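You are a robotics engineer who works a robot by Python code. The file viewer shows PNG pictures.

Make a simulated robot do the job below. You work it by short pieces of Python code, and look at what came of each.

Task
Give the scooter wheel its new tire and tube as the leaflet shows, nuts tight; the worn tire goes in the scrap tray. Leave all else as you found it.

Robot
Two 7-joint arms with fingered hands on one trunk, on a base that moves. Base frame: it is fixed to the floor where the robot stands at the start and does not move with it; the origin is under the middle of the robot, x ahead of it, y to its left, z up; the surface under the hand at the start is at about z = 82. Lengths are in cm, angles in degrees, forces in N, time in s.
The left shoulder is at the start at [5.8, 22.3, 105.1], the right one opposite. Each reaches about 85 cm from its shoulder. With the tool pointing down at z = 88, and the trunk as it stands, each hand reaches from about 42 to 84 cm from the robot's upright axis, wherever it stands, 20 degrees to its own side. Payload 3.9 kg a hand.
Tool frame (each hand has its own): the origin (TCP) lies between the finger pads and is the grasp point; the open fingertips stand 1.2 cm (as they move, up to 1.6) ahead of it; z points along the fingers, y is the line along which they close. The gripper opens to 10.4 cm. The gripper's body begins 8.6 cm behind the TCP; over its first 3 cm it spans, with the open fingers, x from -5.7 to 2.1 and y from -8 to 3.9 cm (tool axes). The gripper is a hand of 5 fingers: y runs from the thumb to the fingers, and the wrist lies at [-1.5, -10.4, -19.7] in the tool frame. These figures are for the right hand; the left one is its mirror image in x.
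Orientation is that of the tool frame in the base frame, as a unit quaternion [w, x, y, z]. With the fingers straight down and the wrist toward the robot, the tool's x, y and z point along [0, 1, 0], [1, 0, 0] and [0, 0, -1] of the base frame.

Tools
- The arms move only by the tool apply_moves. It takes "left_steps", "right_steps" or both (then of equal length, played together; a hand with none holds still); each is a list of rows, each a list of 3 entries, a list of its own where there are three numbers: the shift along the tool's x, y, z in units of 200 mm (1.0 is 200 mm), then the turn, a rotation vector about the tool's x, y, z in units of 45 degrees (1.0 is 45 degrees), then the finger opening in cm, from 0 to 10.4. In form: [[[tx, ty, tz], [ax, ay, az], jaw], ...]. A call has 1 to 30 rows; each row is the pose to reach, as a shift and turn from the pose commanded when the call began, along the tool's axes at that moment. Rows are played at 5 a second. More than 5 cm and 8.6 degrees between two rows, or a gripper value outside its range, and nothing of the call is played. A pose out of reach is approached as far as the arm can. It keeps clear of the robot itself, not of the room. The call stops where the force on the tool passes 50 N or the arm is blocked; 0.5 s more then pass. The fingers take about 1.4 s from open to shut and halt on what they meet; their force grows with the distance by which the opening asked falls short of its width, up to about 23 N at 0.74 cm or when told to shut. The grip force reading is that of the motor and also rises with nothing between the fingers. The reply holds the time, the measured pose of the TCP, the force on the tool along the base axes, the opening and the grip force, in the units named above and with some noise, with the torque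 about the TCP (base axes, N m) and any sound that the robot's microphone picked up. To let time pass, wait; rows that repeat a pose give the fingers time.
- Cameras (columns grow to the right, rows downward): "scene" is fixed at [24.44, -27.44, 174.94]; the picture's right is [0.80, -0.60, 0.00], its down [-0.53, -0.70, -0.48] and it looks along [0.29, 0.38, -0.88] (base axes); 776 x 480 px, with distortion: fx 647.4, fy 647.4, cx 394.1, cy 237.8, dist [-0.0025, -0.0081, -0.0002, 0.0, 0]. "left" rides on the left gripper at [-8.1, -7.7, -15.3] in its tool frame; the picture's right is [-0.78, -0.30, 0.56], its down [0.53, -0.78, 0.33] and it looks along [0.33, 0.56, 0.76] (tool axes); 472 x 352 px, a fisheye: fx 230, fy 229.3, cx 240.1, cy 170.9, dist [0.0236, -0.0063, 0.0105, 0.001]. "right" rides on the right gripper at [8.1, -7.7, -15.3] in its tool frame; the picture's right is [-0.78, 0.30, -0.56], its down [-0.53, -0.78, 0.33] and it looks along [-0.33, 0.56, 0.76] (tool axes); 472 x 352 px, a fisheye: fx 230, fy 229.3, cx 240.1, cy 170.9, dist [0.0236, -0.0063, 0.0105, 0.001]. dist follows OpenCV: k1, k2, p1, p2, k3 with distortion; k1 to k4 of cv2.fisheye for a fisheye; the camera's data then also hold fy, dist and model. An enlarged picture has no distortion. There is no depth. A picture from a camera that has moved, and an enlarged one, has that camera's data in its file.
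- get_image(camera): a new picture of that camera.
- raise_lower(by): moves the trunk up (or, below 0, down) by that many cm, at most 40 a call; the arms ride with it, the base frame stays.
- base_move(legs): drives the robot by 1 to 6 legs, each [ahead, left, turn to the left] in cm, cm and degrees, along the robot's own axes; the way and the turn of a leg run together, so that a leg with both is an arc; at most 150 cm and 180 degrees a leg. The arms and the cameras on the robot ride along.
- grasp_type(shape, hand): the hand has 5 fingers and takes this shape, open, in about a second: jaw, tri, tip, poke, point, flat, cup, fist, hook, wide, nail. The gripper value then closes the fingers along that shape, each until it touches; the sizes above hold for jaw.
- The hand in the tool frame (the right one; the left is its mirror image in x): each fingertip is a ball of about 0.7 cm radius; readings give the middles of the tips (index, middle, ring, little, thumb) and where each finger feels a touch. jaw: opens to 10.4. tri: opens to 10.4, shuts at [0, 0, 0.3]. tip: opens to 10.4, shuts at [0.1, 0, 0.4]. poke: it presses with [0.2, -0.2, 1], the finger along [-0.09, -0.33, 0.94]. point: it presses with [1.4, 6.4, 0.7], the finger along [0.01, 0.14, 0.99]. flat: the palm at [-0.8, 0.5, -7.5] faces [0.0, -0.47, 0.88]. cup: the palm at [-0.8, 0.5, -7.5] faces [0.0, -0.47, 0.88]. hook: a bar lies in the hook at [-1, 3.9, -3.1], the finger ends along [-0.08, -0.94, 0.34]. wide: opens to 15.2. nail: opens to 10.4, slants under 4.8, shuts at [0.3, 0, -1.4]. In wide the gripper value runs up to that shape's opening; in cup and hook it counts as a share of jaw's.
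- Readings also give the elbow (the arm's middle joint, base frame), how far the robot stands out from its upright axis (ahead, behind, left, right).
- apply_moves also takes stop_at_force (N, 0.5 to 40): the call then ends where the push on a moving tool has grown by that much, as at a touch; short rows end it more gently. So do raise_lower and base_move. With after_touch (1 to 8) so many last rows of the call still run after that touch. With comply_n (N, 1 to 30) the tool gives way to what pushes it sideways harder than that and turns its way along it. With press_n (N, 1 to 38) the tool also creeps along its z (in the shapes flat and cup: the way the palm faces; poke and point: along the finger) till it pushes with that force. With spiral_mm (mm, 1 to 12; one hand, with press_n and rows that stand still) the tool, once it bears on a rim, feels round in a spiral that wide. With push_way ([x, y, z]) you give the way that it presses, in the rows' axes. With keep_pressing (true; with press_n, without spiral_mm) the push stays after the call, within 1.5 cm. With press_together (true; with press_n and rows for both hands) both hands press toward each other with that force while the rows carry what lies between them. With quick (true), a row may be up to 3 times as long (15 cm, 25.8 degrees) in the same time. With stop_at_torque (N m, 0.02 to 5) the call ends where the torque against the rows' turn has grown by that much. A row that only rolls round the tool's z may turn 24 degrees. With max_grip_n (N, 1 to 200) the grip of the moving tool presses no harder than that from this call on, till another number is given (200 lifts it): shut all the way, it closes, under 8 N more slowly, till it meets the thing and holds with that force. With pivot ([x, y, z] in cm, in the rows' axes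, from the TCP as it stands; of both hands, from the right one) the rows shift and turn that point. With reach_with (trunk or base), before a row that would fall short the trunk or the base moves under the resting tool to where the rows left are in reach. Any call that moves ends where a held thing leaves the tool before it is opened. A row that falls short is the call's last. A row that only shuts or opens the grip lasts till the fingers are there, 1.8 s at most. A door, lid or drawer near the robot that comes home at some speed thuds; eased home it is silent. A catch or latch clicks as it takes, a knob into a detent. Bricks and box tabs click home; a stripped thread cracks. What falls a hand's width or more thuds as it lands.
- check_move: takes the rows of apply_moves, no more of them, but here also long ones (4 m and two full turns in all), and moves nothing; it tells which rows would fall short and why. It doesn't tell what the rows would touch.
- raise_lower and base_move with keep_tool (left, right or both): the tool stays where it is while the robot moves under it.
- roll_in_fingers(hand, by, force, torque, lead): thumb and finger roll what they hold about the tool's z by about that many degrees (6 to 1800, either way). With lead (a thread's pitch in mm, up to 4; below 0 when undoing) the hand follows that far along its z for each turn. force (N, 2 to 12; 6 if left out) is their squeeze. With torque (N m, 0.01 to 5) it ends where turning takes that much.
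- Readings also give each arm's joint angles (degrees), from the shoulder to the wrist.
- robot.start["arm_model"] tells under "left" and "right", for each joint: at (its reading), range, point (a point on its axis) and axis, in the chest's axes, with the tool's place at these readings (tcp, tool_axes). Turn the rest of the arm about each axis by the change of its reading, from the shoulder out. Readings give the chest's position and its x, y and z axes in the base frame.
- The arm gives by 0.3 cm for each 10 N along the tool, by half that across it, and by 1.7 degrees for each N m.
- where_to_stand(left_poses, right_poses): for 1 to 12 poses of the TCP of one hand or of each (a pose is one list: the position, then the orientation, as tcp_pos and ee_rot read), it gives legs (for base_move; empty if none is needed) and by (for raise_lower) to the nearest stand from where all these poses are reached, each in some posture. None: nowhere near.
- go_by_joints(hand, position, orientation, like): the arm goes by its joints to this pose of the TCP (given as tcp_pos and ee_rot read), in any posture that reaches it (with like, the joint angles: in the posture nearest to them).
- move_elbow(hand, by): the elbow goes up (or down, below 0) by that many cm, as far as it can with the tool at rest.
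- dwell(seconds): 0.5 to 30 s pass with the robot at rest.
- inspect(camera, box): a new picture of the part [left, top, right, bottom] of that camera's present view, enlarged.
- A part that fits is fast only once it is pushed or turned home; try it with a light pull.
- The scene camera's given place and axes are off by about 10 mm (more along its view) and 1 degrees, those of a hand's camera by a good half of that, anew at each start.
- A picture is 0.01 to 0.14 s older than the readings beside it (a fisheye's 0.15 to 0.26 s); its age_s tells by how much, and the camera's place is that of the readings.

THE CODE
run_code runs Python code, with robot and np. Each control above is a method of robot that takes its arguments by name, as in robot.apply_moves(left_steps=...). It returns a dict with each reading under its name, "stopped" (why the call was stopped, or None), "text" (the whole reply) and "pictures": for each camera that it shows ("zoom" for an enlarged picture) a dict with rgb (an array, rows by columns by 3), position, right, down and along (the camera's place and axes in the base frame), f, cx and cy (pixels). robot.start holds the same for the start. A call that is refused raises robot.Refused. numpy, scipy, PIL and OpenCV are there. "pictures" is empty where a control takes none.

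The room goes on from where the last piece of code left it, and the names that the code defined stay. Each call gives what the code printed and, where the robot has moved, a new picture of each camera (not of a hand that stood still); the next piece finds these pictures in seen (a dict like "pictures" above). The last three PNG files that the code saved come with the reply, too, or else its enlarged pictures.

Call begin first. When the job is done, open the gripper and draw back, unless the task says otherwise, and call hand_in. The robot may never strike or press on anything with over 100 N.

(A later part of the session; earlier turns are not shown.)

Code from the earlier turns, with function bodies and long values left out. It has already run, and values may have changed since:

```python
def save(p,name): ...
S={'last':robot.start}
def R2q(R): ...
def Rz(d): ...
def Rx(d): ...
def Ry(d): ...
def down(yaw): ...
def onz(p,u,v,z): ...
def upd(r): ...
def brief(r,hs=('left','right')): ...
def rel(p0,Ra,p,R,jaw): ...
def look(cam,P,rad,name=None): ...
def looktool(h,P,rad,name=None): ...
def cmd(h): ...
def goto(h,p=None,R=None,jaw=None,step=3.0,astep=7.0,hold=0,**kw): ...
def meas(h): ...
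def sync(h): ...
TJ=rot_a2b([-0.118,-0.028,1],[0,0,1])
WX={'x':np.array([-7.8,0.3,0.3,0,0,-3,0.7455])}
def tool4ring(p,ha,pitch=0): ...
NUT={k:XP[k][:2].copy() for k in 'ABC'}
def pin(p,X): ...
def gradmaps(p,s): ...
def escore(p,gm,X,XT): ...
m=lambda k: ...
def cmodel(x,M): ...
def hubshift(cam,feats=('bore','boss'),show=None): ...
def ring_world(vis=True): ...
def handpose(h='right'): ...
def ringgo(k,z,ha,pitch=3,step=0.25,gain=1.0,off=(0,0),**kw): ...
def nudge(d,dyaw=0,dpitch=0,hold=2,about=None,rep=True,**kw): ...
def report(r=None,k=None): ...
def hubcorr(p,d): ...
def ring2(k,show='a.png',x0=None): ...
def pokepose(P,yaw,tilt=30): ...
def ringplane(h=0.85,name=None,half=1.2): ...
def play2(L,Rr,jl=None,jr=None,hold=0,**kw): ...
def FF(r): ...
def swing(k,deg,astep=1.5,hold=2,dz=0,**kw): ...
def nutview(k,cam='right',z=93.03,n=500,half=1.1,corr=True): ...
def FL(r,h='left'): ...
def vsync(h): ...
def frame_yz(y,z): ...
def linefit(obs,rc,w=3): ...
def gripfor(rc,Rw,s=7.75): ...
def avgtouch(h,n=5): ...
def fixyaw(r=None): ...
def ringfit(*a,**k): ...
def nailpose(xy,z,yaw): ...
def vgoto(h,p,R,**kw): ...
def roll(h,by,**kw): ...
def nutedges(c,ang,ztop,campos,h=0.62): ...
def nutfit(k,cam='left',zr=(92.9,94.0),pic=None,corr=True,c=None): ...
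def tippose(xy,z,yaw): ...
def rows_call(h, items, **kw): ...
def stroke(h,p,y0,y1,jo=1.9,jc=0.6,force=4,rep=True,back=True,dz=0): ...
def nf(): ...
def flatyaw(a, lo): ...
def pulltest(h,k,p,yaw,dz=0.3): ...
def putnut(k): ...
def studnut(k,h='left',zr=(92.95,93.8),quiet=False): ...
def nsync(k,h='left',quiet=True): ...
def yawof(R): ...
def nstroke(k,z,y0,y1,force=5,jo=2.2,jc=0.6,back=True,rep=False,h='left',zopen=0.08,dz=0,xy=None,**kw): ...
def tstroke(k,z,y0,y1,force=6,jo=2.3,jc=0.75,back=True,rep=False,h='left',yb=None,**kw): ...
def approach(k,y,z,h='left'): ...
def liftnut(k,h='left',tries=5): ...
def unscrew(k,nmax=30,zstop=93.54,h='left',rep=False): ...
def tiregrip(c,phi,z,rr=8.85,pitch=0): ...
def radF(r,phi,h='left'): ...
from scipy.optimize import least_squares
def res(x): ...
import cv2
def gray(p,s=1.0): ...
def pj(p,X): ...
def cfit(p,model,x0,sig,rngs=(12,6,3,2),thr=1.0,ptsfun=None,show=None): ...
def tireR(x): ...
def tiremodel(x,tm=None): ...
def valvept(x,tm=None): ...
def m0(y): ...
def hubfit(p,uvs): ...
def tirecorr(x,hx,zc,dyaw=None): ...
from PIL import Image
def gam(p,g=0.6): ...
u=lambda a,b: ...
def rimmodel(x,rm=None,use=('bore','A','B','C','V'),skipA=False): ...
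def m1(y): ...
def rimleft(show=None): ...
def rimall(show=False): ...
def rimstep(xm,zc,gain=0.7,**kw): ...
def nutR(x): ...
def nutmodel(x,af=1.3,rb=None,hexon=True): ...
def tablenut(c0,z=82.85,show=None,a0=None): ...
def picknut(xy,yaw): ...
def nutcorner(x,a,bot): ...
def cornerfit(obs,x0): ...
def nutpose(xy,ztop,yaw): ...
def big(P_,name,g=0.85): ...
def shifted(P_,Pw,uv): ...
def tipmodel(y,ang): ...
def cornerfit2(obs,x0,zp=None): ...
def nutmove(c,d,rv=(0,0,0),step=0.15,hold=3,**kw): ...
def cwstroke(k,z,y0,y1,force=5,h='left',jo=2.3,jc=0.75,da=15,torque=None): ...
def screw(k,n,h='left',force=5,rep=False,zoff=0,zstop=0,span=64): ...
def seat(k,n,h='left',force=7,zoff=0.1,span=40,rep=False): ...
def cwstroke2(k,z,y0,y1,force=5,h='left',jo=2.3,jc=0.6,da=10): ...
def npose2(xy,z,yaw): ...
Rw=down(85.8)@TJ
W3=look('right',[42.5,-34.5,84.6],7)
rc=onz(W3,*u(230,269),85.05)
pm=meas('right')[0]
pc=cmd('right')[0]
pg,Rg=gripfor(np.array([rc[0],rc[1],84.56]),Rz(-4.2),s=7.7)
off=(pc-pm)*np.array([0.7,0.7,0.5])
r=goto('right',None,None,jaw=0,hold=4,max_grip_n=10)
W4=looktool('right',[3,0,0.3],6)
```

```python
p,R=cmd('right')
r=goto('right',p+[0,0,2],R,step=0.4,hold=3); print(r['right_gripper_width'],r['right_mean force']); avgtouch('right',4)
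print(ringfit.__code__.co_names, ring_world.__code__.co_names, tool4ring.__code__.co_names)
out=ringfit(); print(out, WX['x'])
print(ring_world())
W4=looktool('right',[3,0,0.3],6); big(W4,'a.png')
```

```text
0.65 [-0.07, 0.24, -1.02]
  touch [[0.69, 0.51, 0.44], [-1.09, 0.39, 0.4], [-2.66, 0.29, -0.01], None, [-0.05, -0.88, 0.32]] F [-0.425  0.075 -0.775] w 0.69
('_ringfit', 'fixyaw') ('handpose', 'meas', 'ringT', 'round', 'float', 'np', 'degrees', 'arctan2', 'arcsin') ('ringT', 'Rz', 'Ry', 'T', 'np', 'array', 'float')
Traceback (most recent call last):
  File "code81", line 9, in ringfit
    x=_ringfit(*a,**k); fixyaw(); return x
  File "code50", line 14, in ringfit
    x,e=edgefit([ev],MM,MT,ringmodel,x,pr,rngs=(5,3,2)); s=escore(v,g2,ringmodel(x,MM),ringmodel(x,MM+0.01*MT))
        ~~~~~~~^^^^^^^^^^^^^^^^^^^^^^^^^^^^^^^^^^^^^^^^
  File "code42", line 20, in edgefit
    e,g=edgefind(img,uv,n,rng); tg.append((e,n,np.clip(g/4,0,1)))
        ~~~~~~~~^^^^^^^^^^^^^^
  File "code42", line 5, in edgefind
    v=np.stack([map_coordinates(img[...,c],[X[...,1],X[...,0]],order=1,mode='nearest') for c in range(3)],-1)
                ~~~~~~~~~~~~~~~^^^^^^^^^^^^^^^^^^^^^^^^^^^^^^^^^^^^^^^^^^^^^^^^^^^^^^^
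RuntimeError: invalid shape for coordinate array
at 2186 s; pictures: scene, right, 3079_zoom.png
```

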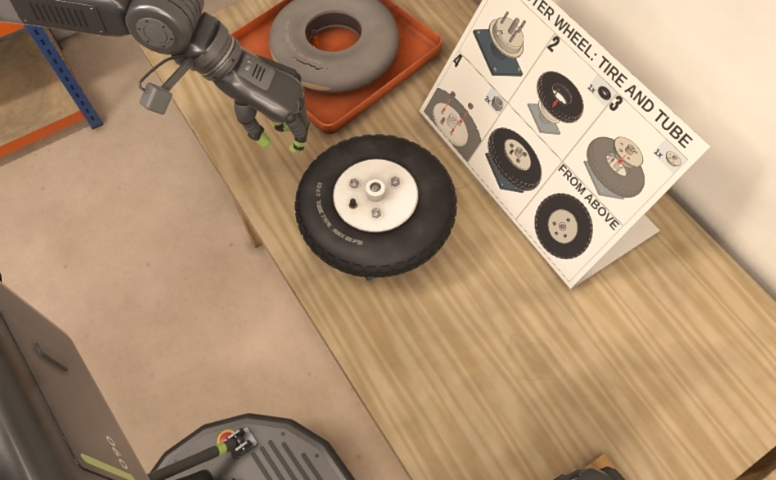

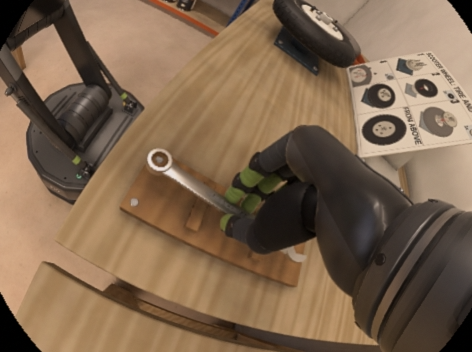

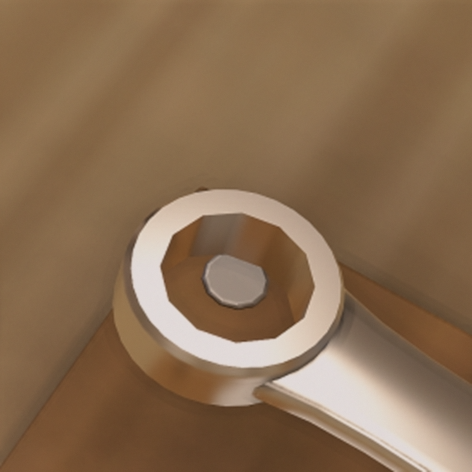

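```python
def wR(x): return Rz(x[5])@Ry(x[4])@Rx(x[3])     # wrench frame: origin ring middle, X to the open end, Z up
def ringcurves():
    Xs=[];Ts=[]
    for i in range(12):
        a0,a1=np.radians(30*i),np.radians(30*i+30); c0=.7455*np.array([np.cos(a0),np.sin(a0),0]); c1=.7455*np.array([np.cos(a1),np.sin(a1),0])
        for s_ in (.25,.5,.75): Xs.append(c0+(c1-c0)*s_+[0,0,.44]); Ts.append((c1-c0)/np.linalg.norm(c1-c0))
    return np.array(Xs),np.array(Ts)
RX,RT=ringcurves()
def wring(x): R_=wR(x); return RX@R_.T+x[:3],RT@R_.T,np.zeros(len(RX))
pm,Rm=meas('right')
Wp=looktool('right',[7.7,0.5,-0.8],2.0)
c0=onz(Wp,236,236,pm[2]+0.3)
g_=Wp['rgb']; save(Wp,'a.png'); print(pm,c0)
W4=looktool('right',[3,0,0.3],6); big(W4,'b.png')
print(Rx(10)@[0,1,0],Ry(10)@[1,0,0])
```

```text
[ 45.526 -34.835  86.659] [ 37.8   -32.933  86.959]
[0.    0.985 0.174] [ 0.985  0.    -0.174]
at 2186 s; pictures: a.png, b.png
```

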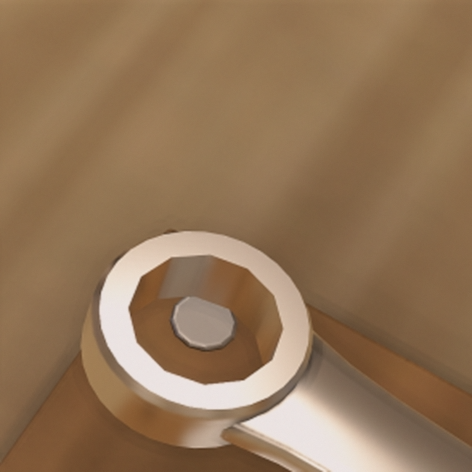

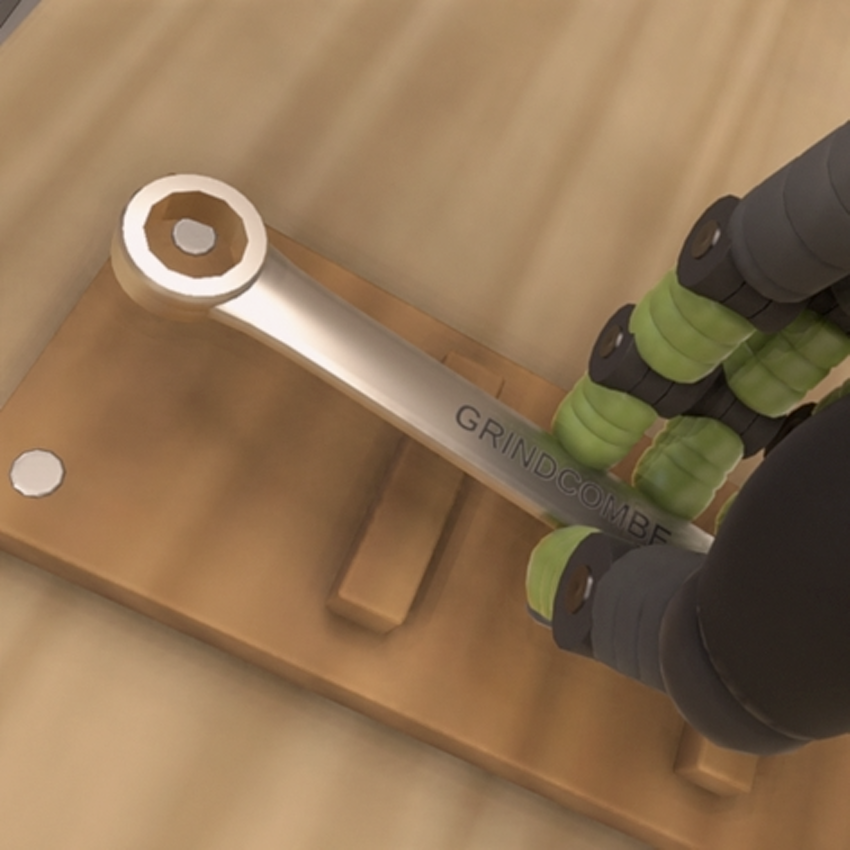

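```python
c0=onz(Wp,205,319,pm[2]+0.3)
xw,e,n,N_=cfit(Wp,wring,[c0[0],c0[1],c0[2]-0.44,0,0,-9.5],[1,1,0.3,5,2,5],rngs=(8,4,2,2),show='a.png'); print(xw,e,n,N_)
# handle passes through the pinch
pin=pm+Rm@np.array([0,-0.2,0.33]); d=pin-xw[:3]; print('to pinch',d,np.degrees(np.arctan2(d[1],d[0])),np.degrees(np.arcsin(d[2]/np.linalg.norm(d))))
WIH={'p':Rm.T@(xw[:3]-pm),'R':Rm.T@wR(xw)}; print(WIH)
JL=15.05
def jawpose(c,wa,pitch=6.0,roll=0):
    """hand pose that puts the open end's middle on c, wrench direction wa, handle raised by pitch"""
    Rw_=Rz(wa)@Ry(pitch)@Rx(roll); R=Rw_@WIH['R'].T; ring=np.array(c)-Rw_@[JL,0,0]
    return ring-R@WIH['p'],R
p,R=cmd('right')
r=goto('right',p+[0,0,14],R,step=1.5,hold=1); print(r['right_gripper_width'],r['right_touch'])
ZJ=92.93
L=lambda p,R:[*map(float,p),*map(float,R2q(R))]
for k,hds in (('B',(228,195)),('C',(138,105)),('C',(78,45)),('A',(45,15)),('A',(105,70))):
    ps=[jawpose([*NUT[k][:2],ZJ],hd-180) for hd in hds]
    print(k,hds,[np.round(p,1) for p,R in ps],robot.where_to_stand(right_poses=[L(*q) for q in ps])['text'].replace('\n',' '))
```

```text
[ 37.926 -33.929  86.464  -0.898  -0.084  -9.13 ] 0.013563524945970446 36 36
to pinch [ 7.545 -1.093 -0.138] -8.243387014629665 -1.037069122451169
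{'p': array([7.568, 0.296, 1.121]), 'R': array([[-0.989, -0.085,  0.12 ],
       [-0.08 ,  0.996,  0.045],
       [-0.123,  0.035, -0.992]])}
0.8 [[0.55, 0.52, 0.36], [-1.04, 0.41, 0.39], [-2.74, 0.22, -0.04], None, [-0.11, -0.88, 0.2]]
B (228, 195) [array([46.4,  7.4, 93.9]), array([44.4, 11. , 93.9])] legs: [[15.0, 0.0, 0.0]] by: 0.0
C (138, 105) [array([46.8, 24. , 93.9]), array([50.4, 26. , 93.9])] legs: [[0.0, 7.5, 0.0]] by: 0.0
C (78, 45) [array([53.9, 26. , 93.9]), array([57.5, 23.8, 93.9])] legs: [[7.5, 15.0, 0.0]] by: 0.0
A (45, 15) [array([62.6, 20.3, 93.9]), array([64.4, 16.9, 93.9])] legs: [[15.0, 15.0, 0.0]] by: 0.0
A (105, 70) [array([55.6, 22.5, 93.9]), array([60. , 22.1, 93.9])] legs: [[7.5, 7.5, 0.0]] by: 0.0
at 2189 s; pictures: scene, right, a.png
```

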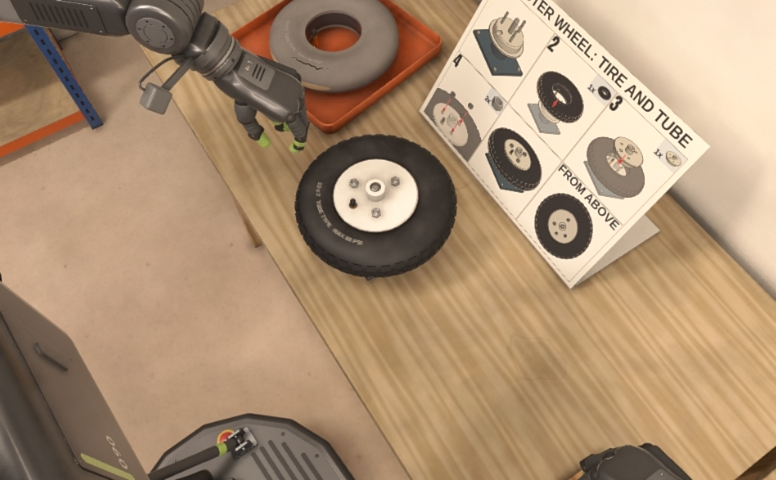

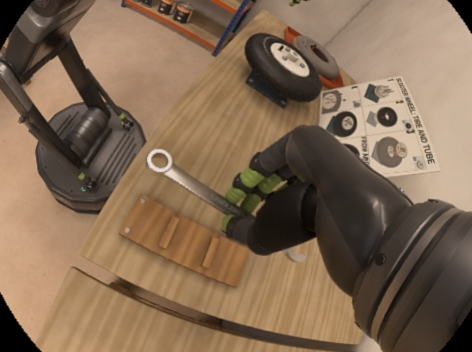

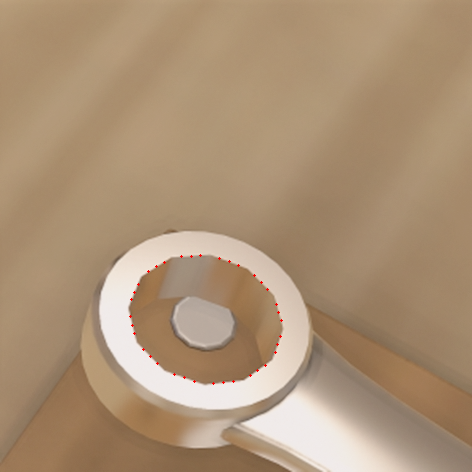

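```python
r=robot.base_move(legs=[[8,26,0]]); upd(r); sync('left'); sync('right')
brief(r); print(r['robot x, y, heading'],r['right_touch'])
def jp(k,hd,z=ZJ,back=0,pitch=6.0):
    ax=np.array([np.cos(np.radians(hd-165)),np.sin(np.radians(hd-165)),0])
    return jawpose(np.r_[NUT[k][:2],z]-back*ax,hd-180,pitch)
for name,seq in (('C138',[jp('C',150,100),jp('C',138,ZJ,2),jp('C',138),jp('C',100)]),('C78',[jp('C',150,100),jp('C',78,100),jp('C',78),jp('C',40)]),('A45',[jp('C',150,100),jp('A',90,100),jp('A',45),jp('A',15)]),('B228',[jp('B',180,100),jp('B',228),jp('B',195)])):
    t=check_=robot.check_move(right_steps=[rel(*cmd('right'),p,R,0) for p,R in seq])['text']; print(name,t.split('\n')[0])
```

```text
left pos [ 52.29  50.01 103.94] z [ 0.004  0.006 -1.   ] yaw -50.0 F [0.9, 0.6, -0.7] T [0.0, 0.02, 0.04] w 2.9 gf 0.0 J [98.0, 74.3, -100.3, 120.2, 93.0, -49.6, -5.3]
right pos [ 53.69  -8.54 100.83] z [-0.119  0.036 -0.992] yaw 85.9 F [0.4, -0.4, 0.1] T [-0.01, -0.02, 0.03] w 0.81 gf 10.2 J [45.1, 56.7, -29.4, 83.6, 103.2, -98.9, -64.4]
t 2191.3 stopped None ['right_touch: [[0.58, 0.45, 0.42], [-1.08, 0.26, 0.28], [-2.67, 0.21, 0.01], -, [-0.11, -0.91, 0.28]]']
[12.05, 26.29, -0.1] [[0.58, 0.45, 0.42], [-1.08, 0.26, 0.28], [-2.67, 0.21, 0.01], None, [-0.11, -0.91, 0.28]]
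C138 every row is in reach
C78 every row is in reach
A45 every row is in reach
B228 every row is in reach
at 2191 s; pictures: scene, right, left
```

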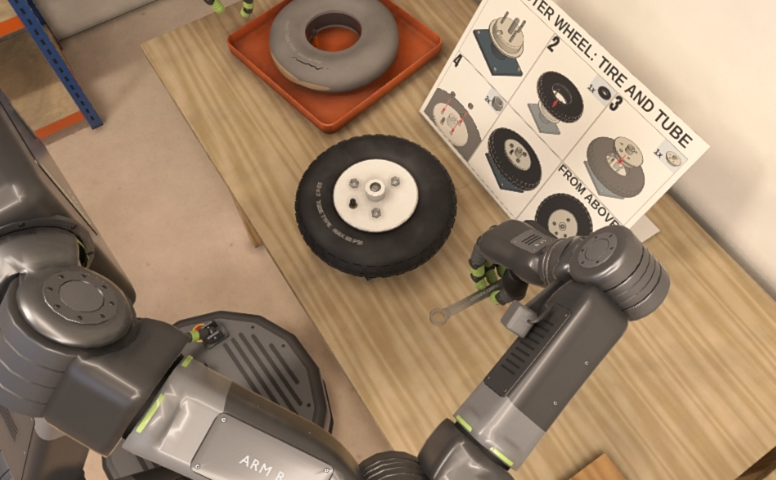

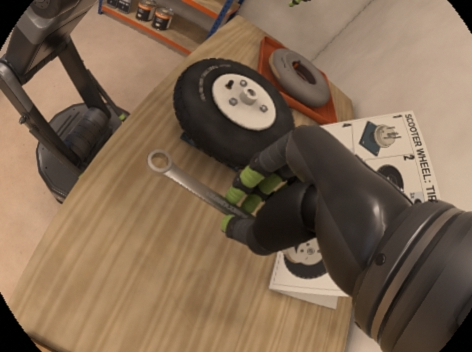

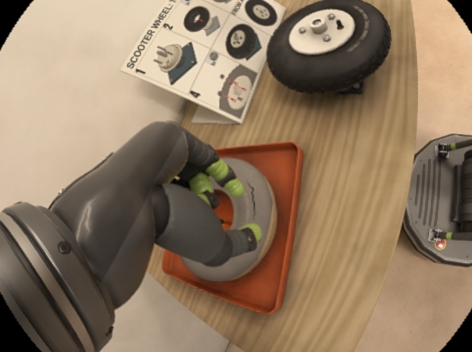

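```python
r=goto('left',np.array([60,23,100.]),down(-110),step=2.5,hold=1)
r=goto('right',*jp('B',200,100,2.2),step=1.5,astep=4)
r=goto('right',*jp('B',228,95.5,2.2),step=1.0,astep=4,hold=3)
brief(r)
k='B'
JL_=look('left',[NUT[k][0]-0.7,NUT[k][1]-1,94.2],4); big(JL_,'a.png')
JS_=look('scene',[NUT[k][0]-0.7,NUT[k][1]-1,94.2],4,'b.png')
JR_=look('right',[NUT[k][0]-0.7,NUT[k][1]-1,94.2],4,'c.png')
```

```text
left pos [59.88 22.87 99.92] z [-0.003  0.005 -1.   ] yaw -110.0 F [0.0, -0.4, 0.5] T [-0.02, -0.01, 0.0] w 2.9 gf 0.0 J [85.8, 15.8, -91.4, 68.6, 120.0, -67.8, -64.8]
right pos [45.46  5.47 96.58] z [-0.179 -0.141 -0.974] yaw 142.1 F [0.2, 0.6, -1.2] T [0.01, 0.04, -0.01] w 0.81 gf 9.9 J [60.2, 42.3, -64.0, 94.4, 109.4, -108.8, -83.1]
t 2200.5 stopped None ['right_touch: [[0.58, 0.5, 0.39], [-1.02, 0.21, 0.28], [-2.77, 0.35, -0.04], -, [-0.15, -0.88, 0.37]]']
at 2201 s; pictures: scene, right, left, a.png, b.png, c.png
```

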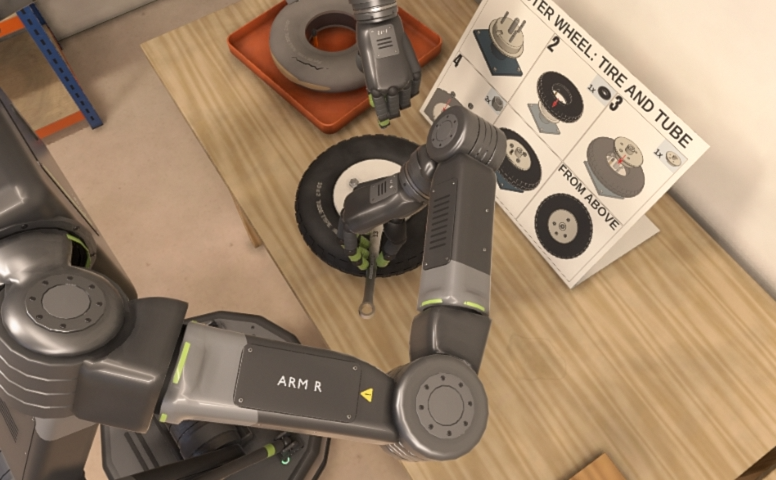

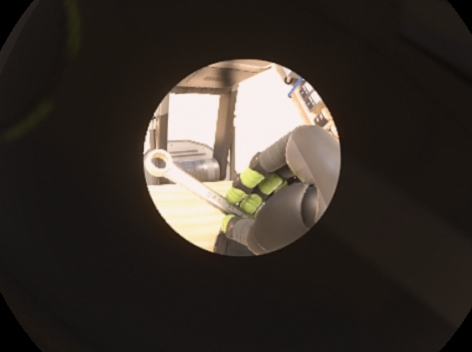

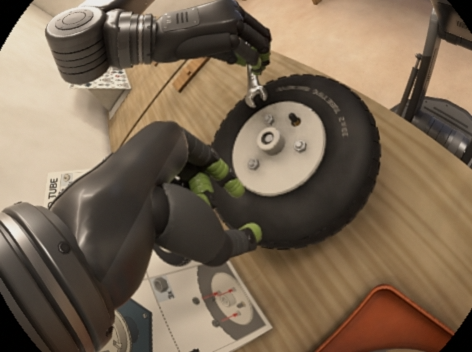

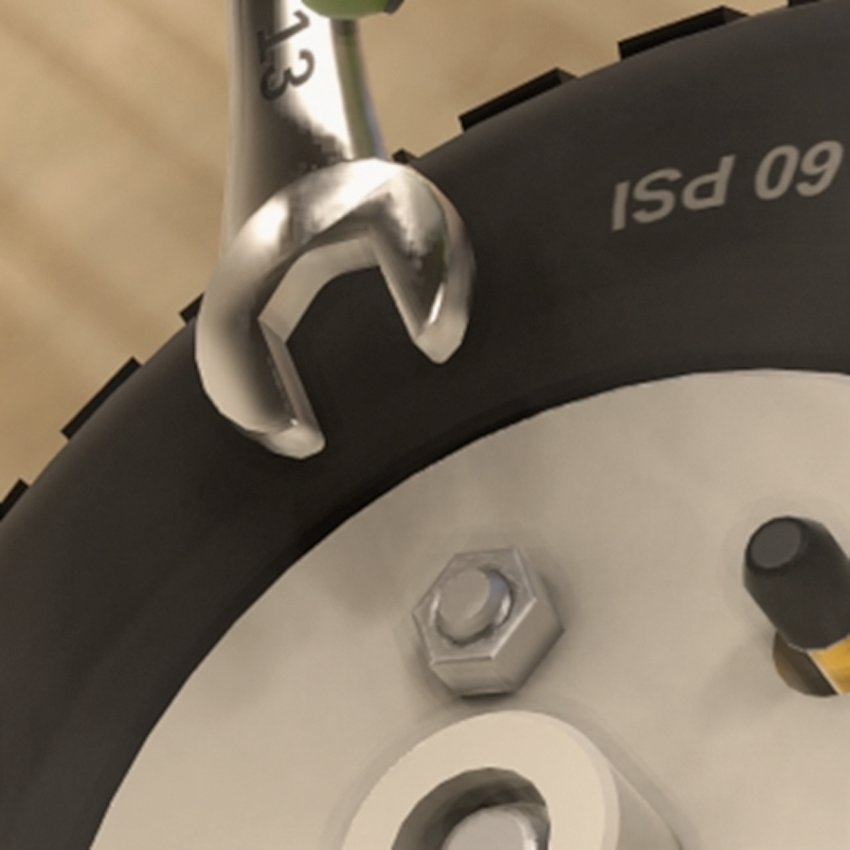

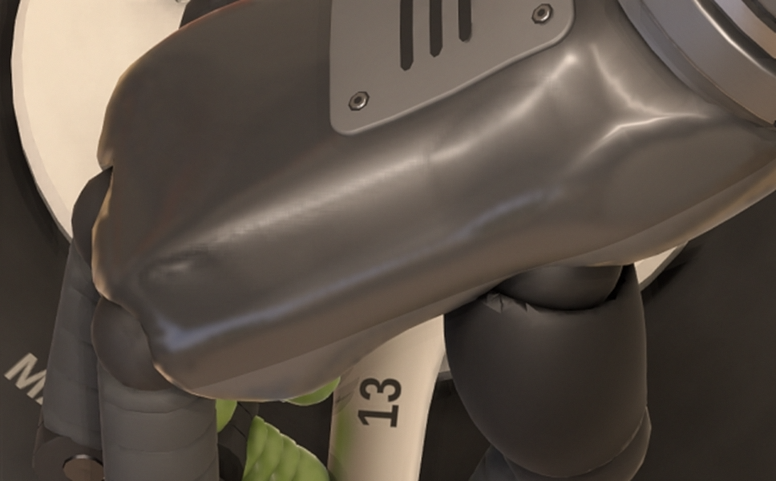

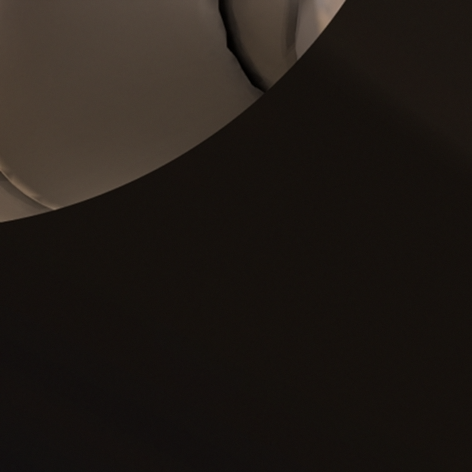

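```python
am=robot.start['arm_model']['right']
try: print([j['range'] for j in (am['joints'] if isinstance(am,dict) else am)])
except Exception as e: print(am)
print(S['last']['right_elbow'])
r=robot.move_elbow(hand='right',by=10); upd(r); print(r['stopped'],r['right_elbow']); brief(r)
```

```text
{'at': [103.22, 34.41, -57.77, 102.02, -115.02, 105.8, -123.72], 'range': [[-66.0, 170.0], [-23.0, 147.0], [-147.0, 147.0], [2.0, 144.0], [-164.0, 164.0], [-115.0, 115.0], [-172.0, 172.0]], 'point': [[3.75, -15.42, 0.02], [3.75, -22.37, 0.02], [11.64, -27.92, 1.89], [30.74, -39.49, 7.51], [34.07, -32.56, 13.72], [37.51, -16.11, 25.57], [41.52, -16.11, 21.8]], 'axis': [[0.0001, -1.0, -0.0006], [0.2309, 0.0006, -0.973], [0.8028, -0.5651, 0.1901], [-0.4885, -0.4405, 0.7532], [0.1672, 0.8, 0.5763], [-0.5695, 0.5555, -0.6059], [0.7289, 0.0005, -0.6846]], 'slides': [False, False, False, False, False, False, False], 'tcp': [51.15, -14.6, 7.91], 'tool_axes': [[0.0, 1.0, 0.0007], [0.9854, -0.0001, 0.1701], [0.1701, 0.0007, -0.9854]]}
[35.51, -17.29, 112.77]
None [37.88, -18.2, 122.4]
left pos [59.88 22.88 99.92] z [-0.003  0.005 -1.   ] yaw -110.0 F [0.3, -0.1, -0.7] T [0.01, 0.0, 0.0] w 2.9 gf 0.0 J [85.8, 15.8, -91.4, 68.6, 120.0, -67.7, -64.8]
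right pos [45.47  5.46 96.53] z [-0.179 -0.144 -0.973] yaw 142.1 F [-0.1, 0.5, -1.4] T [0.01, 0.0, 0.0] w 0.81 gf 9.7 J [86.3, 44.7, -101.6, 94.4, 125.5, -90.6, -92.7]
t 2202.0 stopped None ['right_touch: [[0.64, 0.46, 0.37], [-1.07, 0.21, 0.26], [-2.74, 0.32, -0.03], -, [-0.08, -0.92, 0.28]]']
at 2202 s; pictures: scene
```

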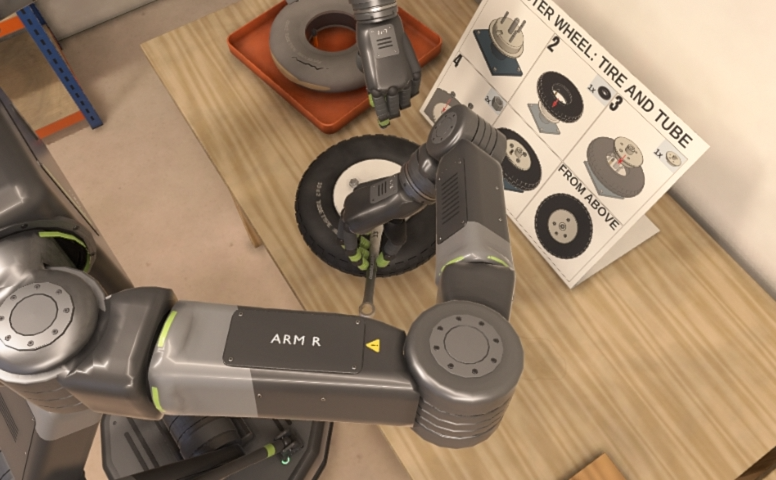

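```python
r=robot.move_elbow(hand='right',by=5); upd(r); print(r['stopped'],r['right_elbow'],r['right_joint angles'])
r=goto('right',*jp('B',228,93.6,2.2),step=0.3,hold=3,stop_at_force=2.5)
print(r['right_tcp_pos'],r.get('right_mean force'),r['stopped'],r['right_touch'])
JL_=look('left',[NUT[k][0]-0.5,NUT[k][1]-1,93.3],3); big(JL_,'a.png')
save(robot.get_image(camera='right')['pictures']['right'],'b.png')
Wp=looktool('right',[7.57,0.3,0.7],2.0,'c.png')
```

```text
None [37.81, -18.18, 123.03] [89.2, 44.5, -104.9, 94.7, 127.5, -89.3, -93.5]
[45.39, 5.46, 94.59] [-0.07, -0.25, -0.72] None [[0.56, 0.49, 0.5], [-1.15, 0.31, 0.29], [-2.87, 0.27, 0.03], None, [-0.12, -0.89, 0.35]]
at 2205 s; pictures: scene, right, a.png, b.png, c.png
```

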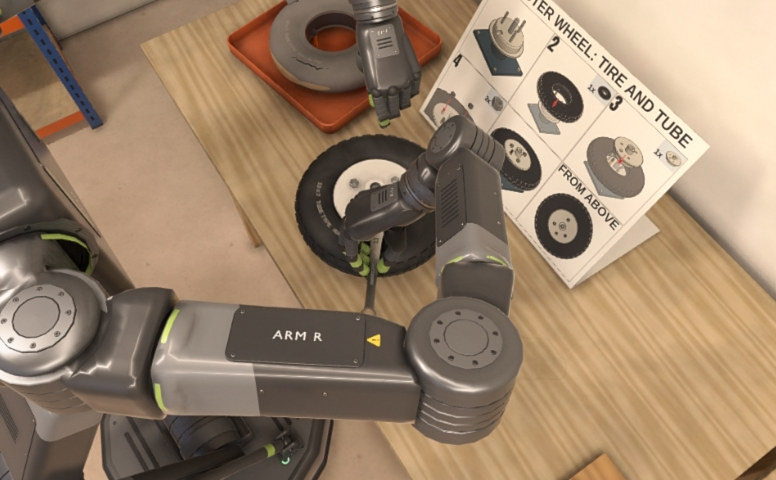

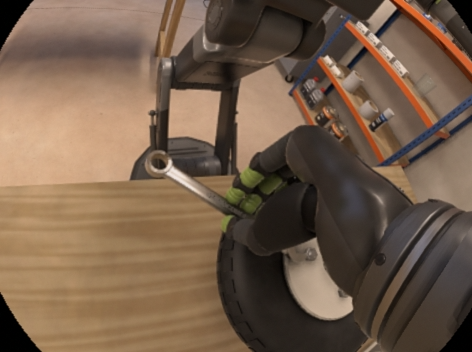

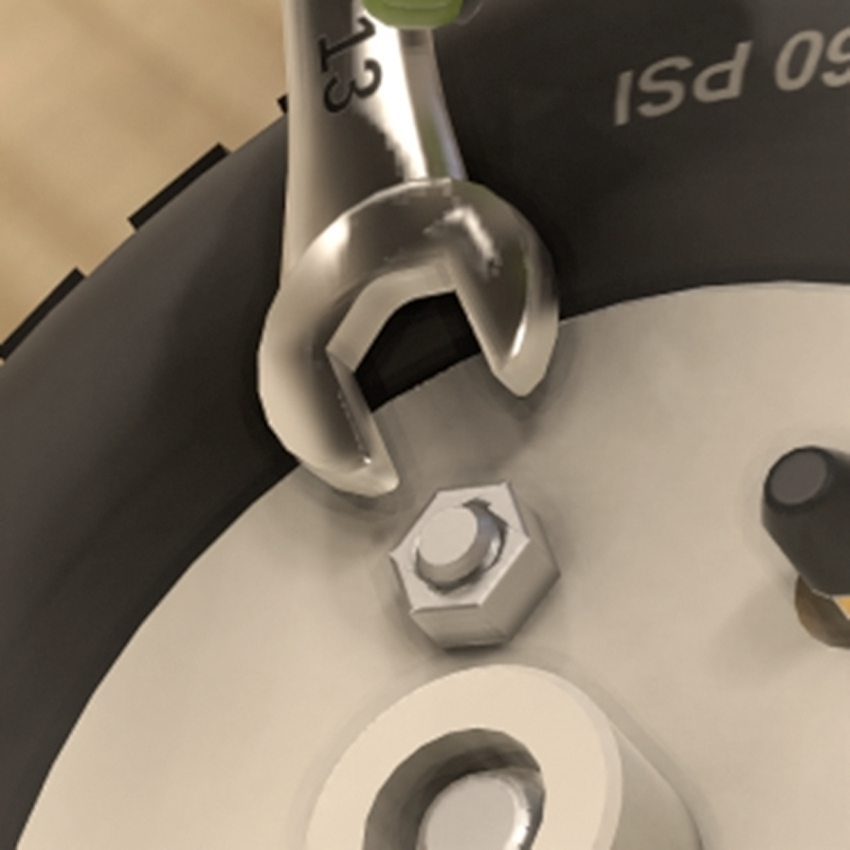

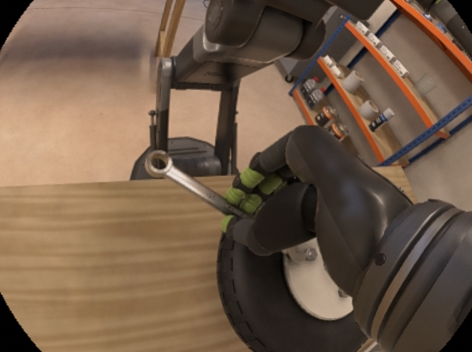

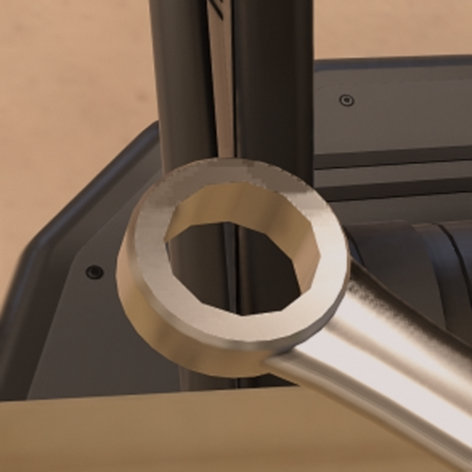

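```python
def wfit(show=None,quiet=False):
    pm,Rm=meas('right'); c=pm+Rm@WIH['p']; Rw_=Rm@WIH['R']
    P_=look('right',c+0.44*Rw_[:,2],2.0)
    pm2,Rm2=pm,Rm
    yaw=np.degrees(np.arctan2(Rw_[1,0],Rw_[0,0])); pit=-np.degrees(np.arcsin(Rw_[2,0])); rol=np.degrees(np.arctan2(Rw_[2,1],Rw_[2,2]))
    x0=np.r_[c,rol,pit,yaw]
    x,e,n,N_=cfit(P_,wring,x0,[1,1,0.5,10,3,5],rngs=(16,8,4,2,2),show=show)
    if not quiet: print('wrench',np.round(x,2),'change',np.round(x-x0,2),'e %.2f'%e,n)
    return x,e,(Rm.T@(x[:3]-pm),Rm.T@wR(x))
xw,e,ih=wfit('c.png')
def jawpts(c,Rw_,h):
    Rj=Rw_@Rz(15); P=np.array([[1.0,.69,h],[-.375,.68,h],[-.714,0,h],[-.375,-.68,h],[1.0,-.69,h]]); return P@Rj.T+c
jc=xw[:3]+wR(xw)@[JL,0,0]; print('jaw middle',jc,jc-np.r_[NUT[k][:2],0])
TIP=np.r_[NUT[k][:2],93.31]
QL=shifted(JL_,TIP,u(446,534)); print(QL['position']-JL_['position'])
C_=np.array([onz(QL,*u(*q),93.14) for q in ((437,490),(509,483),(529,538),(480,602),(411,611),(390,553))]); c=C_.mean(0); print(c-TIP,np.degrees(np.arctan2((C_-c)[:,1],(C_-c)[:,0]))%60)
im=cv2.resize(gam(JL_,0.85),None,fx=1.8,fy=1.8,interpolation=cv2.INTER_CUBIC)
for h,col in ((0.28,(255,0,0)),(-0.28,(0,0,255))):
    uv=(pj(QL,jawpts(jc,wR(xw),h))+.5)*1.8-.5; cv2.polylines(im,[np.round(uv).astype(np.int32)],False,col,1)
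Image.fromarray(im).save('a.png')
```

```text
wrench [41.15 -0.49 96.7  48.01  3.33 45.06] change [ 0.68 -0.08  1.56 47.71 -2.6  -2.62] e 0.55 24
jaw middle [51.765 10.148 95.829] [ 0.196 -2.476 95.829]
[-0.083  0.01  -0.023]
[-0.     0.062 -0.17 ] [4.005 0.362 3.439 3.535 3.295 2.676]
at 2205 s; pictures: c.png, a.png
```

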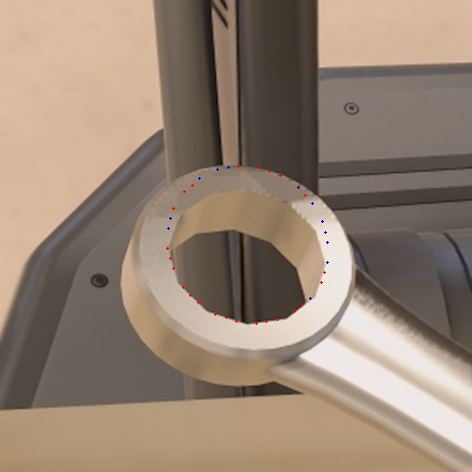

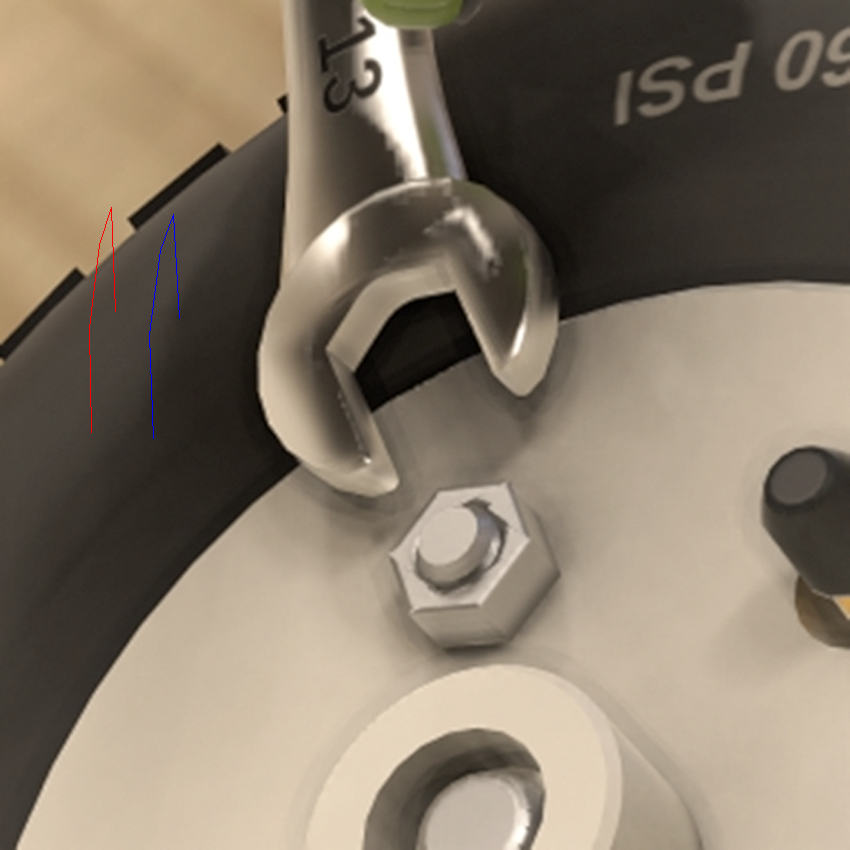

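```python
def wfit(show=None,quiet=False,rngs=(5,3,2,2)):
    pm,Rm=meas('right'); c=pm+Rm@WIH['p']; Rw_=Rm@WIH['R']
    P_=look('right',c+0.44*Rw_[:,2],2.0)
    yaw=np.degrees(np.arctan2(Rw_[1,0],Rw_[0,0])); pit=-np.degrees(np.arcsin(Rw_[2,0])); rol=np.degrees(np.arctan2(Rw_[2,1],Rw_[2,2]))
    x0=np.r_[c,rol,pit,yaw]
    g=gray(P_); gy,gx=np.gradient(g); X,T,_=wring(x0); uv=pj(P_,X); t=pj(P_,X+.01*T)-uv; t/=np.linalg.norm(t,axis=1)[:,None]
    best=[]
    for du in range(-60,61,2):
        for dv in range(-60,61,2):
            i=np.clip(np.round(uv+[du,dv]).astype(int),0,471); v=np.abs(-t[:,1]*gx[i[:,1],i[:,0]]+t[:,0]*gy[i[:,1],i[:,0]])
            best.append((np.minimum(v,3).sum(),du,dv))
    _,du,dv=max(best); d=(c-P_['position'])@P_['along']
    x1=x0.copy(); x1[:3]+=(du*np.array(P_['right'])+dv*np.array(P_['down']))*d/P_['f']
    x,e,n,N_=cfit(P_,wring,x1,[1,1,0.3,5,2,3],rngs=rngs,thr=0.5,show=show)
    if not quiet: print('wrench',np.round(x,2),'change',np.round(x-x0,2),'e %.2f'%e,n)
    return x,e,(Rm.T@(x[:3]-pm),Rm.T@wR(x))
xw,e,ih=wfit('c.png')
def overlay(P_,Q,jc,Rw_,name):
    im=cv2.resize(gam(P_,0.85),None,fx=1.8,fy=1.8,interpolation=cv2.INTER_CUBIC)
    for h,col in ((0.28,(255,0,0)),(-0.28,(0,0,255))):
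        uv=(pj(Q,jawpts(jc,Rw_,h))+.5)*1.8-.5; cv2.polylines(im,[np.round(uv).astype(np.int32)],False,col,1)
    Image.fromarray(im).save(name)
jc=xw[:3]+wR(xw)@[JL,0,0]; print('jaw middle',jc)
overlay(JL_,QL,jc,wR(xw),'a.png')
```

```text
wrench [40.7  -0.47 95.25  1.74  6.3  49.03] change [ 0.23 -0.07  0.1   1.43  0.37  1.35] e 0.05 35
jaw middle [50.507 10.824 93.6  ]
at 2205 s; pictures: c.png, a.png
```

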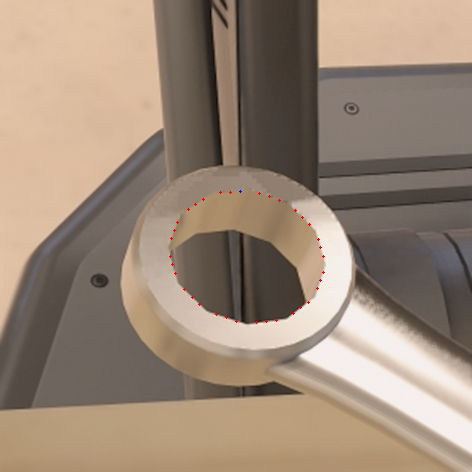

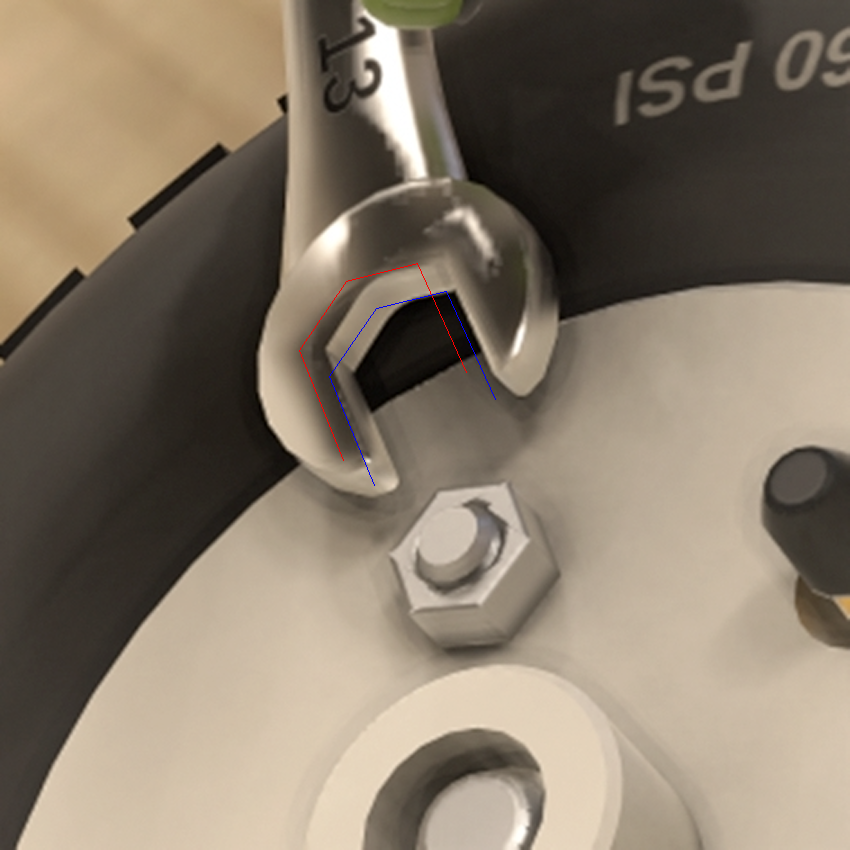

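```python
oJ1=(QL,[(1,1,u(327,349)),(3,1,u(447,259)),(1,0,u(354,374)),(3,0,u(457,290))])
r=goto('left',np.array([49,24,100.]),down(-60),step=2.5,hold=3)
JL2=look('left',[NUT[k][0]-0.5,NUT[k][1]-1,93.3],3); big(JL2,'a.png')
print(JL2['position'])
```

```text
[ 38.287  26.388 115.196]
at 2208 s; pictures: scene, left, a.png
```

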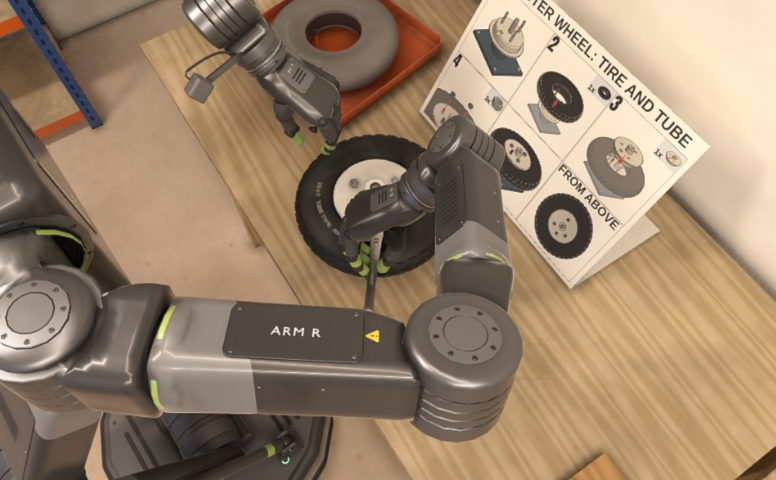

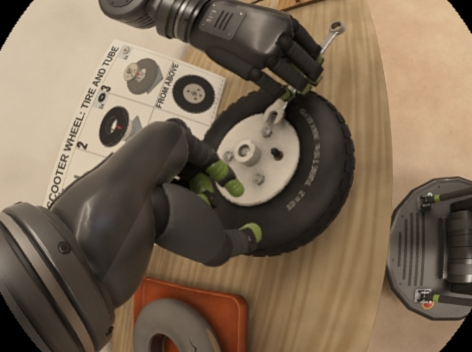

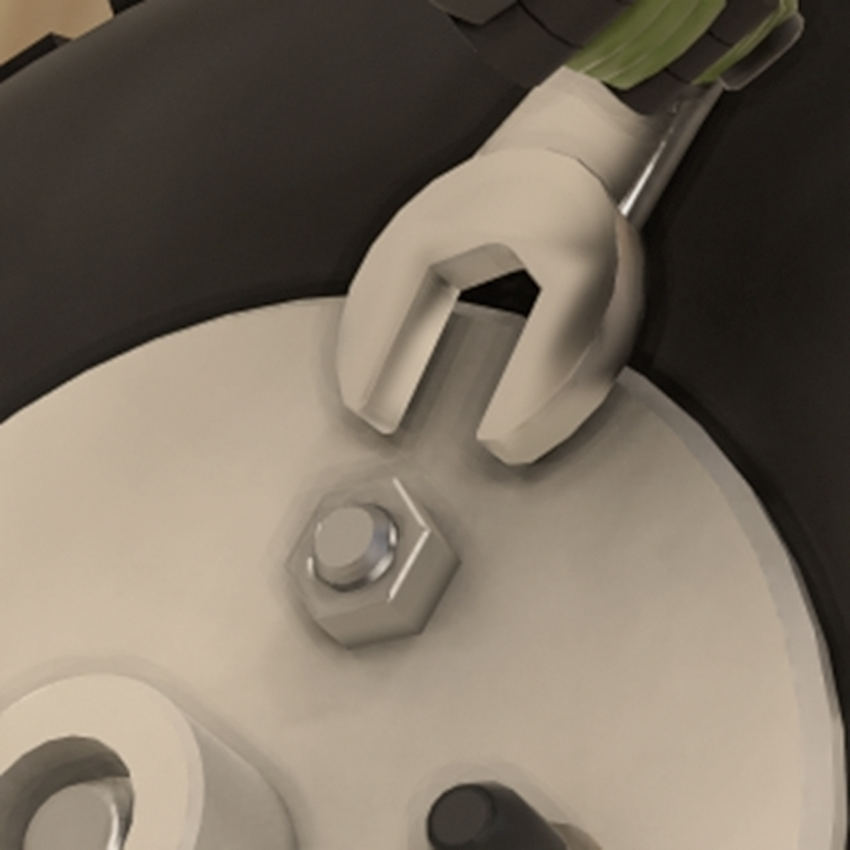

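```python
QL2=shifted(JL2,TIP,u(344,536))
o1=(QL,[(3,1,u(327,349)),(1,1,u(447,259)),(3,0,u(354,374)),(4,1,u(371,459)),(4,0,u(398,482))])
o2=(QL2,[(3,1,u(431,265)),(3,0,u(460,290)),(1,1,u(541,286)),(4,1,u(366,404)),(4,0,u(397,428)),(0,1,u(476,434))])
def jawfit(obs,x0,sig):
    def f(x):
        out=[]; Rw_=wR(x)
        for P_,L_ in obs:
            for i,top,uv in L_: out+=list(pj(P_,jawpts(x[:3],Rw_,JH if top else -JH)[i])[0]-uv)
        return np.r_[out,(x-x0)/sig]
    s=least_squares(f,x0); return s.x,np.round(s.fun[:-6],1)
JH=0.28
xj,rs=jawfit([o1,o2],np.r_[jc,xw[3:]],np.array([9,9,9,3,1,2])); print(xj,rs); print('diff to ring-based',wR(xw).T@(xj[:3]-jc))
```

```text
[50.314 10.824 93.36   1.874  6.573 48.739] [-1.3 -0.9 -2.6  1.1  0.4 -0.7 -1.2 -1.   0.4 -0.3 -1.1 -0.4  1.6  0.8  1.5  1.5 -1.3  0.6  0.7  1.1  0.8  0.3]
diff to ring-based [-0.1    0.138 -0.257]
at 2208 s; pictures: none, as the robot has not moved
```

```python
def setjaw(xj):
    p,R=cmd('right'); JIH['p']=R.T@(xj[:3]-p); JIH['R']=R.T@wR(xj)
JIH={}; setjaw(xj)
def jp2(k,axang,z=92.93,back=0,side=0,pitch=6.3,roll=1.6):
    """jaw axis at axang; the open end's middle 'back' short of the nut"""
    ax=np.array([np.cos(np.radians(axang)),np.sin(np.radians(axang)),0]); nx=np.array([-ax[1],ax[0],0])
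    Rw_=Rz(axang-15)@Ry(pitch)@Rx(roll); R=Rw_@JIH['R'].T
    return np.r_[NUT[k][:2],z]-back*ax+side*nx-R@JIH['p'],R
def wF(r,k,axang):
    F=np.array(r.get('right_mean force',r['right_wrist_force'])); T=np.array(r['right_wrist_torque']); p=np.array(r['right_tcp_pos'])
    ax=np.array([np.cos(np.radians(axang-15)),np.sin(np.radians(axang-15)),0]); nx=np.array([-ax[1],ax[0],0])
    Tn=T[2]+np.cross((p-np.r_[NUT[k][:2],93])/100,F)[2]
    t=r.get('right_touch'); tz=[None if q is None else q[2] for q in t] if t else None
    return 'Fax %.1f Fside %.1f Fz %.1f Tnut %.2f w %.2f gf %.1f tz %s %s'%(F@ax,F@nx,F[2],Tn,r['right_gripper_width'],r['right_gripper_force'],tz,r['stopped'] or '')
AX=63.3
r=goto('right',*jp2(k,AX,92.95,2.0),step=0.12,astep=0.5,hold=3,stop_at_force=2.5); print(wF(r,k,AX))
r=goto('right',*jp2(k,AX,92.95,1.6),step=0.12,astep=0.5,hold=3,stop_at_force=2.5); print(wF(r,k,AX))
JL3=look('left',[NUT[k][0]-0.4,NUT[k][1]-0.7,93.1],2.5)
QL3=dict(JL3); QL3['position']=np.array(JL3['position'])+(QL2['position']-JL2['position'])
p,R=cmd('right'); overlay(JL3,QL3,p+R@JIH['p'],R@JIH['R'],'a.png')
```

```text
Fax -0.0 Fside 0.1 Fz -0.6 Tnut 0.02 w 0.68 gf 9.9 tz [0.38, 0.26, 0.1, None, 0.29] 
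Fax -0.0 Fside -0.0 Fz -0.9 Tnut 0.01 w 0.73 gf 9.8 tz [0.4, 0.2, 0.12, None, 0.31]
at 2212 s; pictures: scene, right, a.png
```

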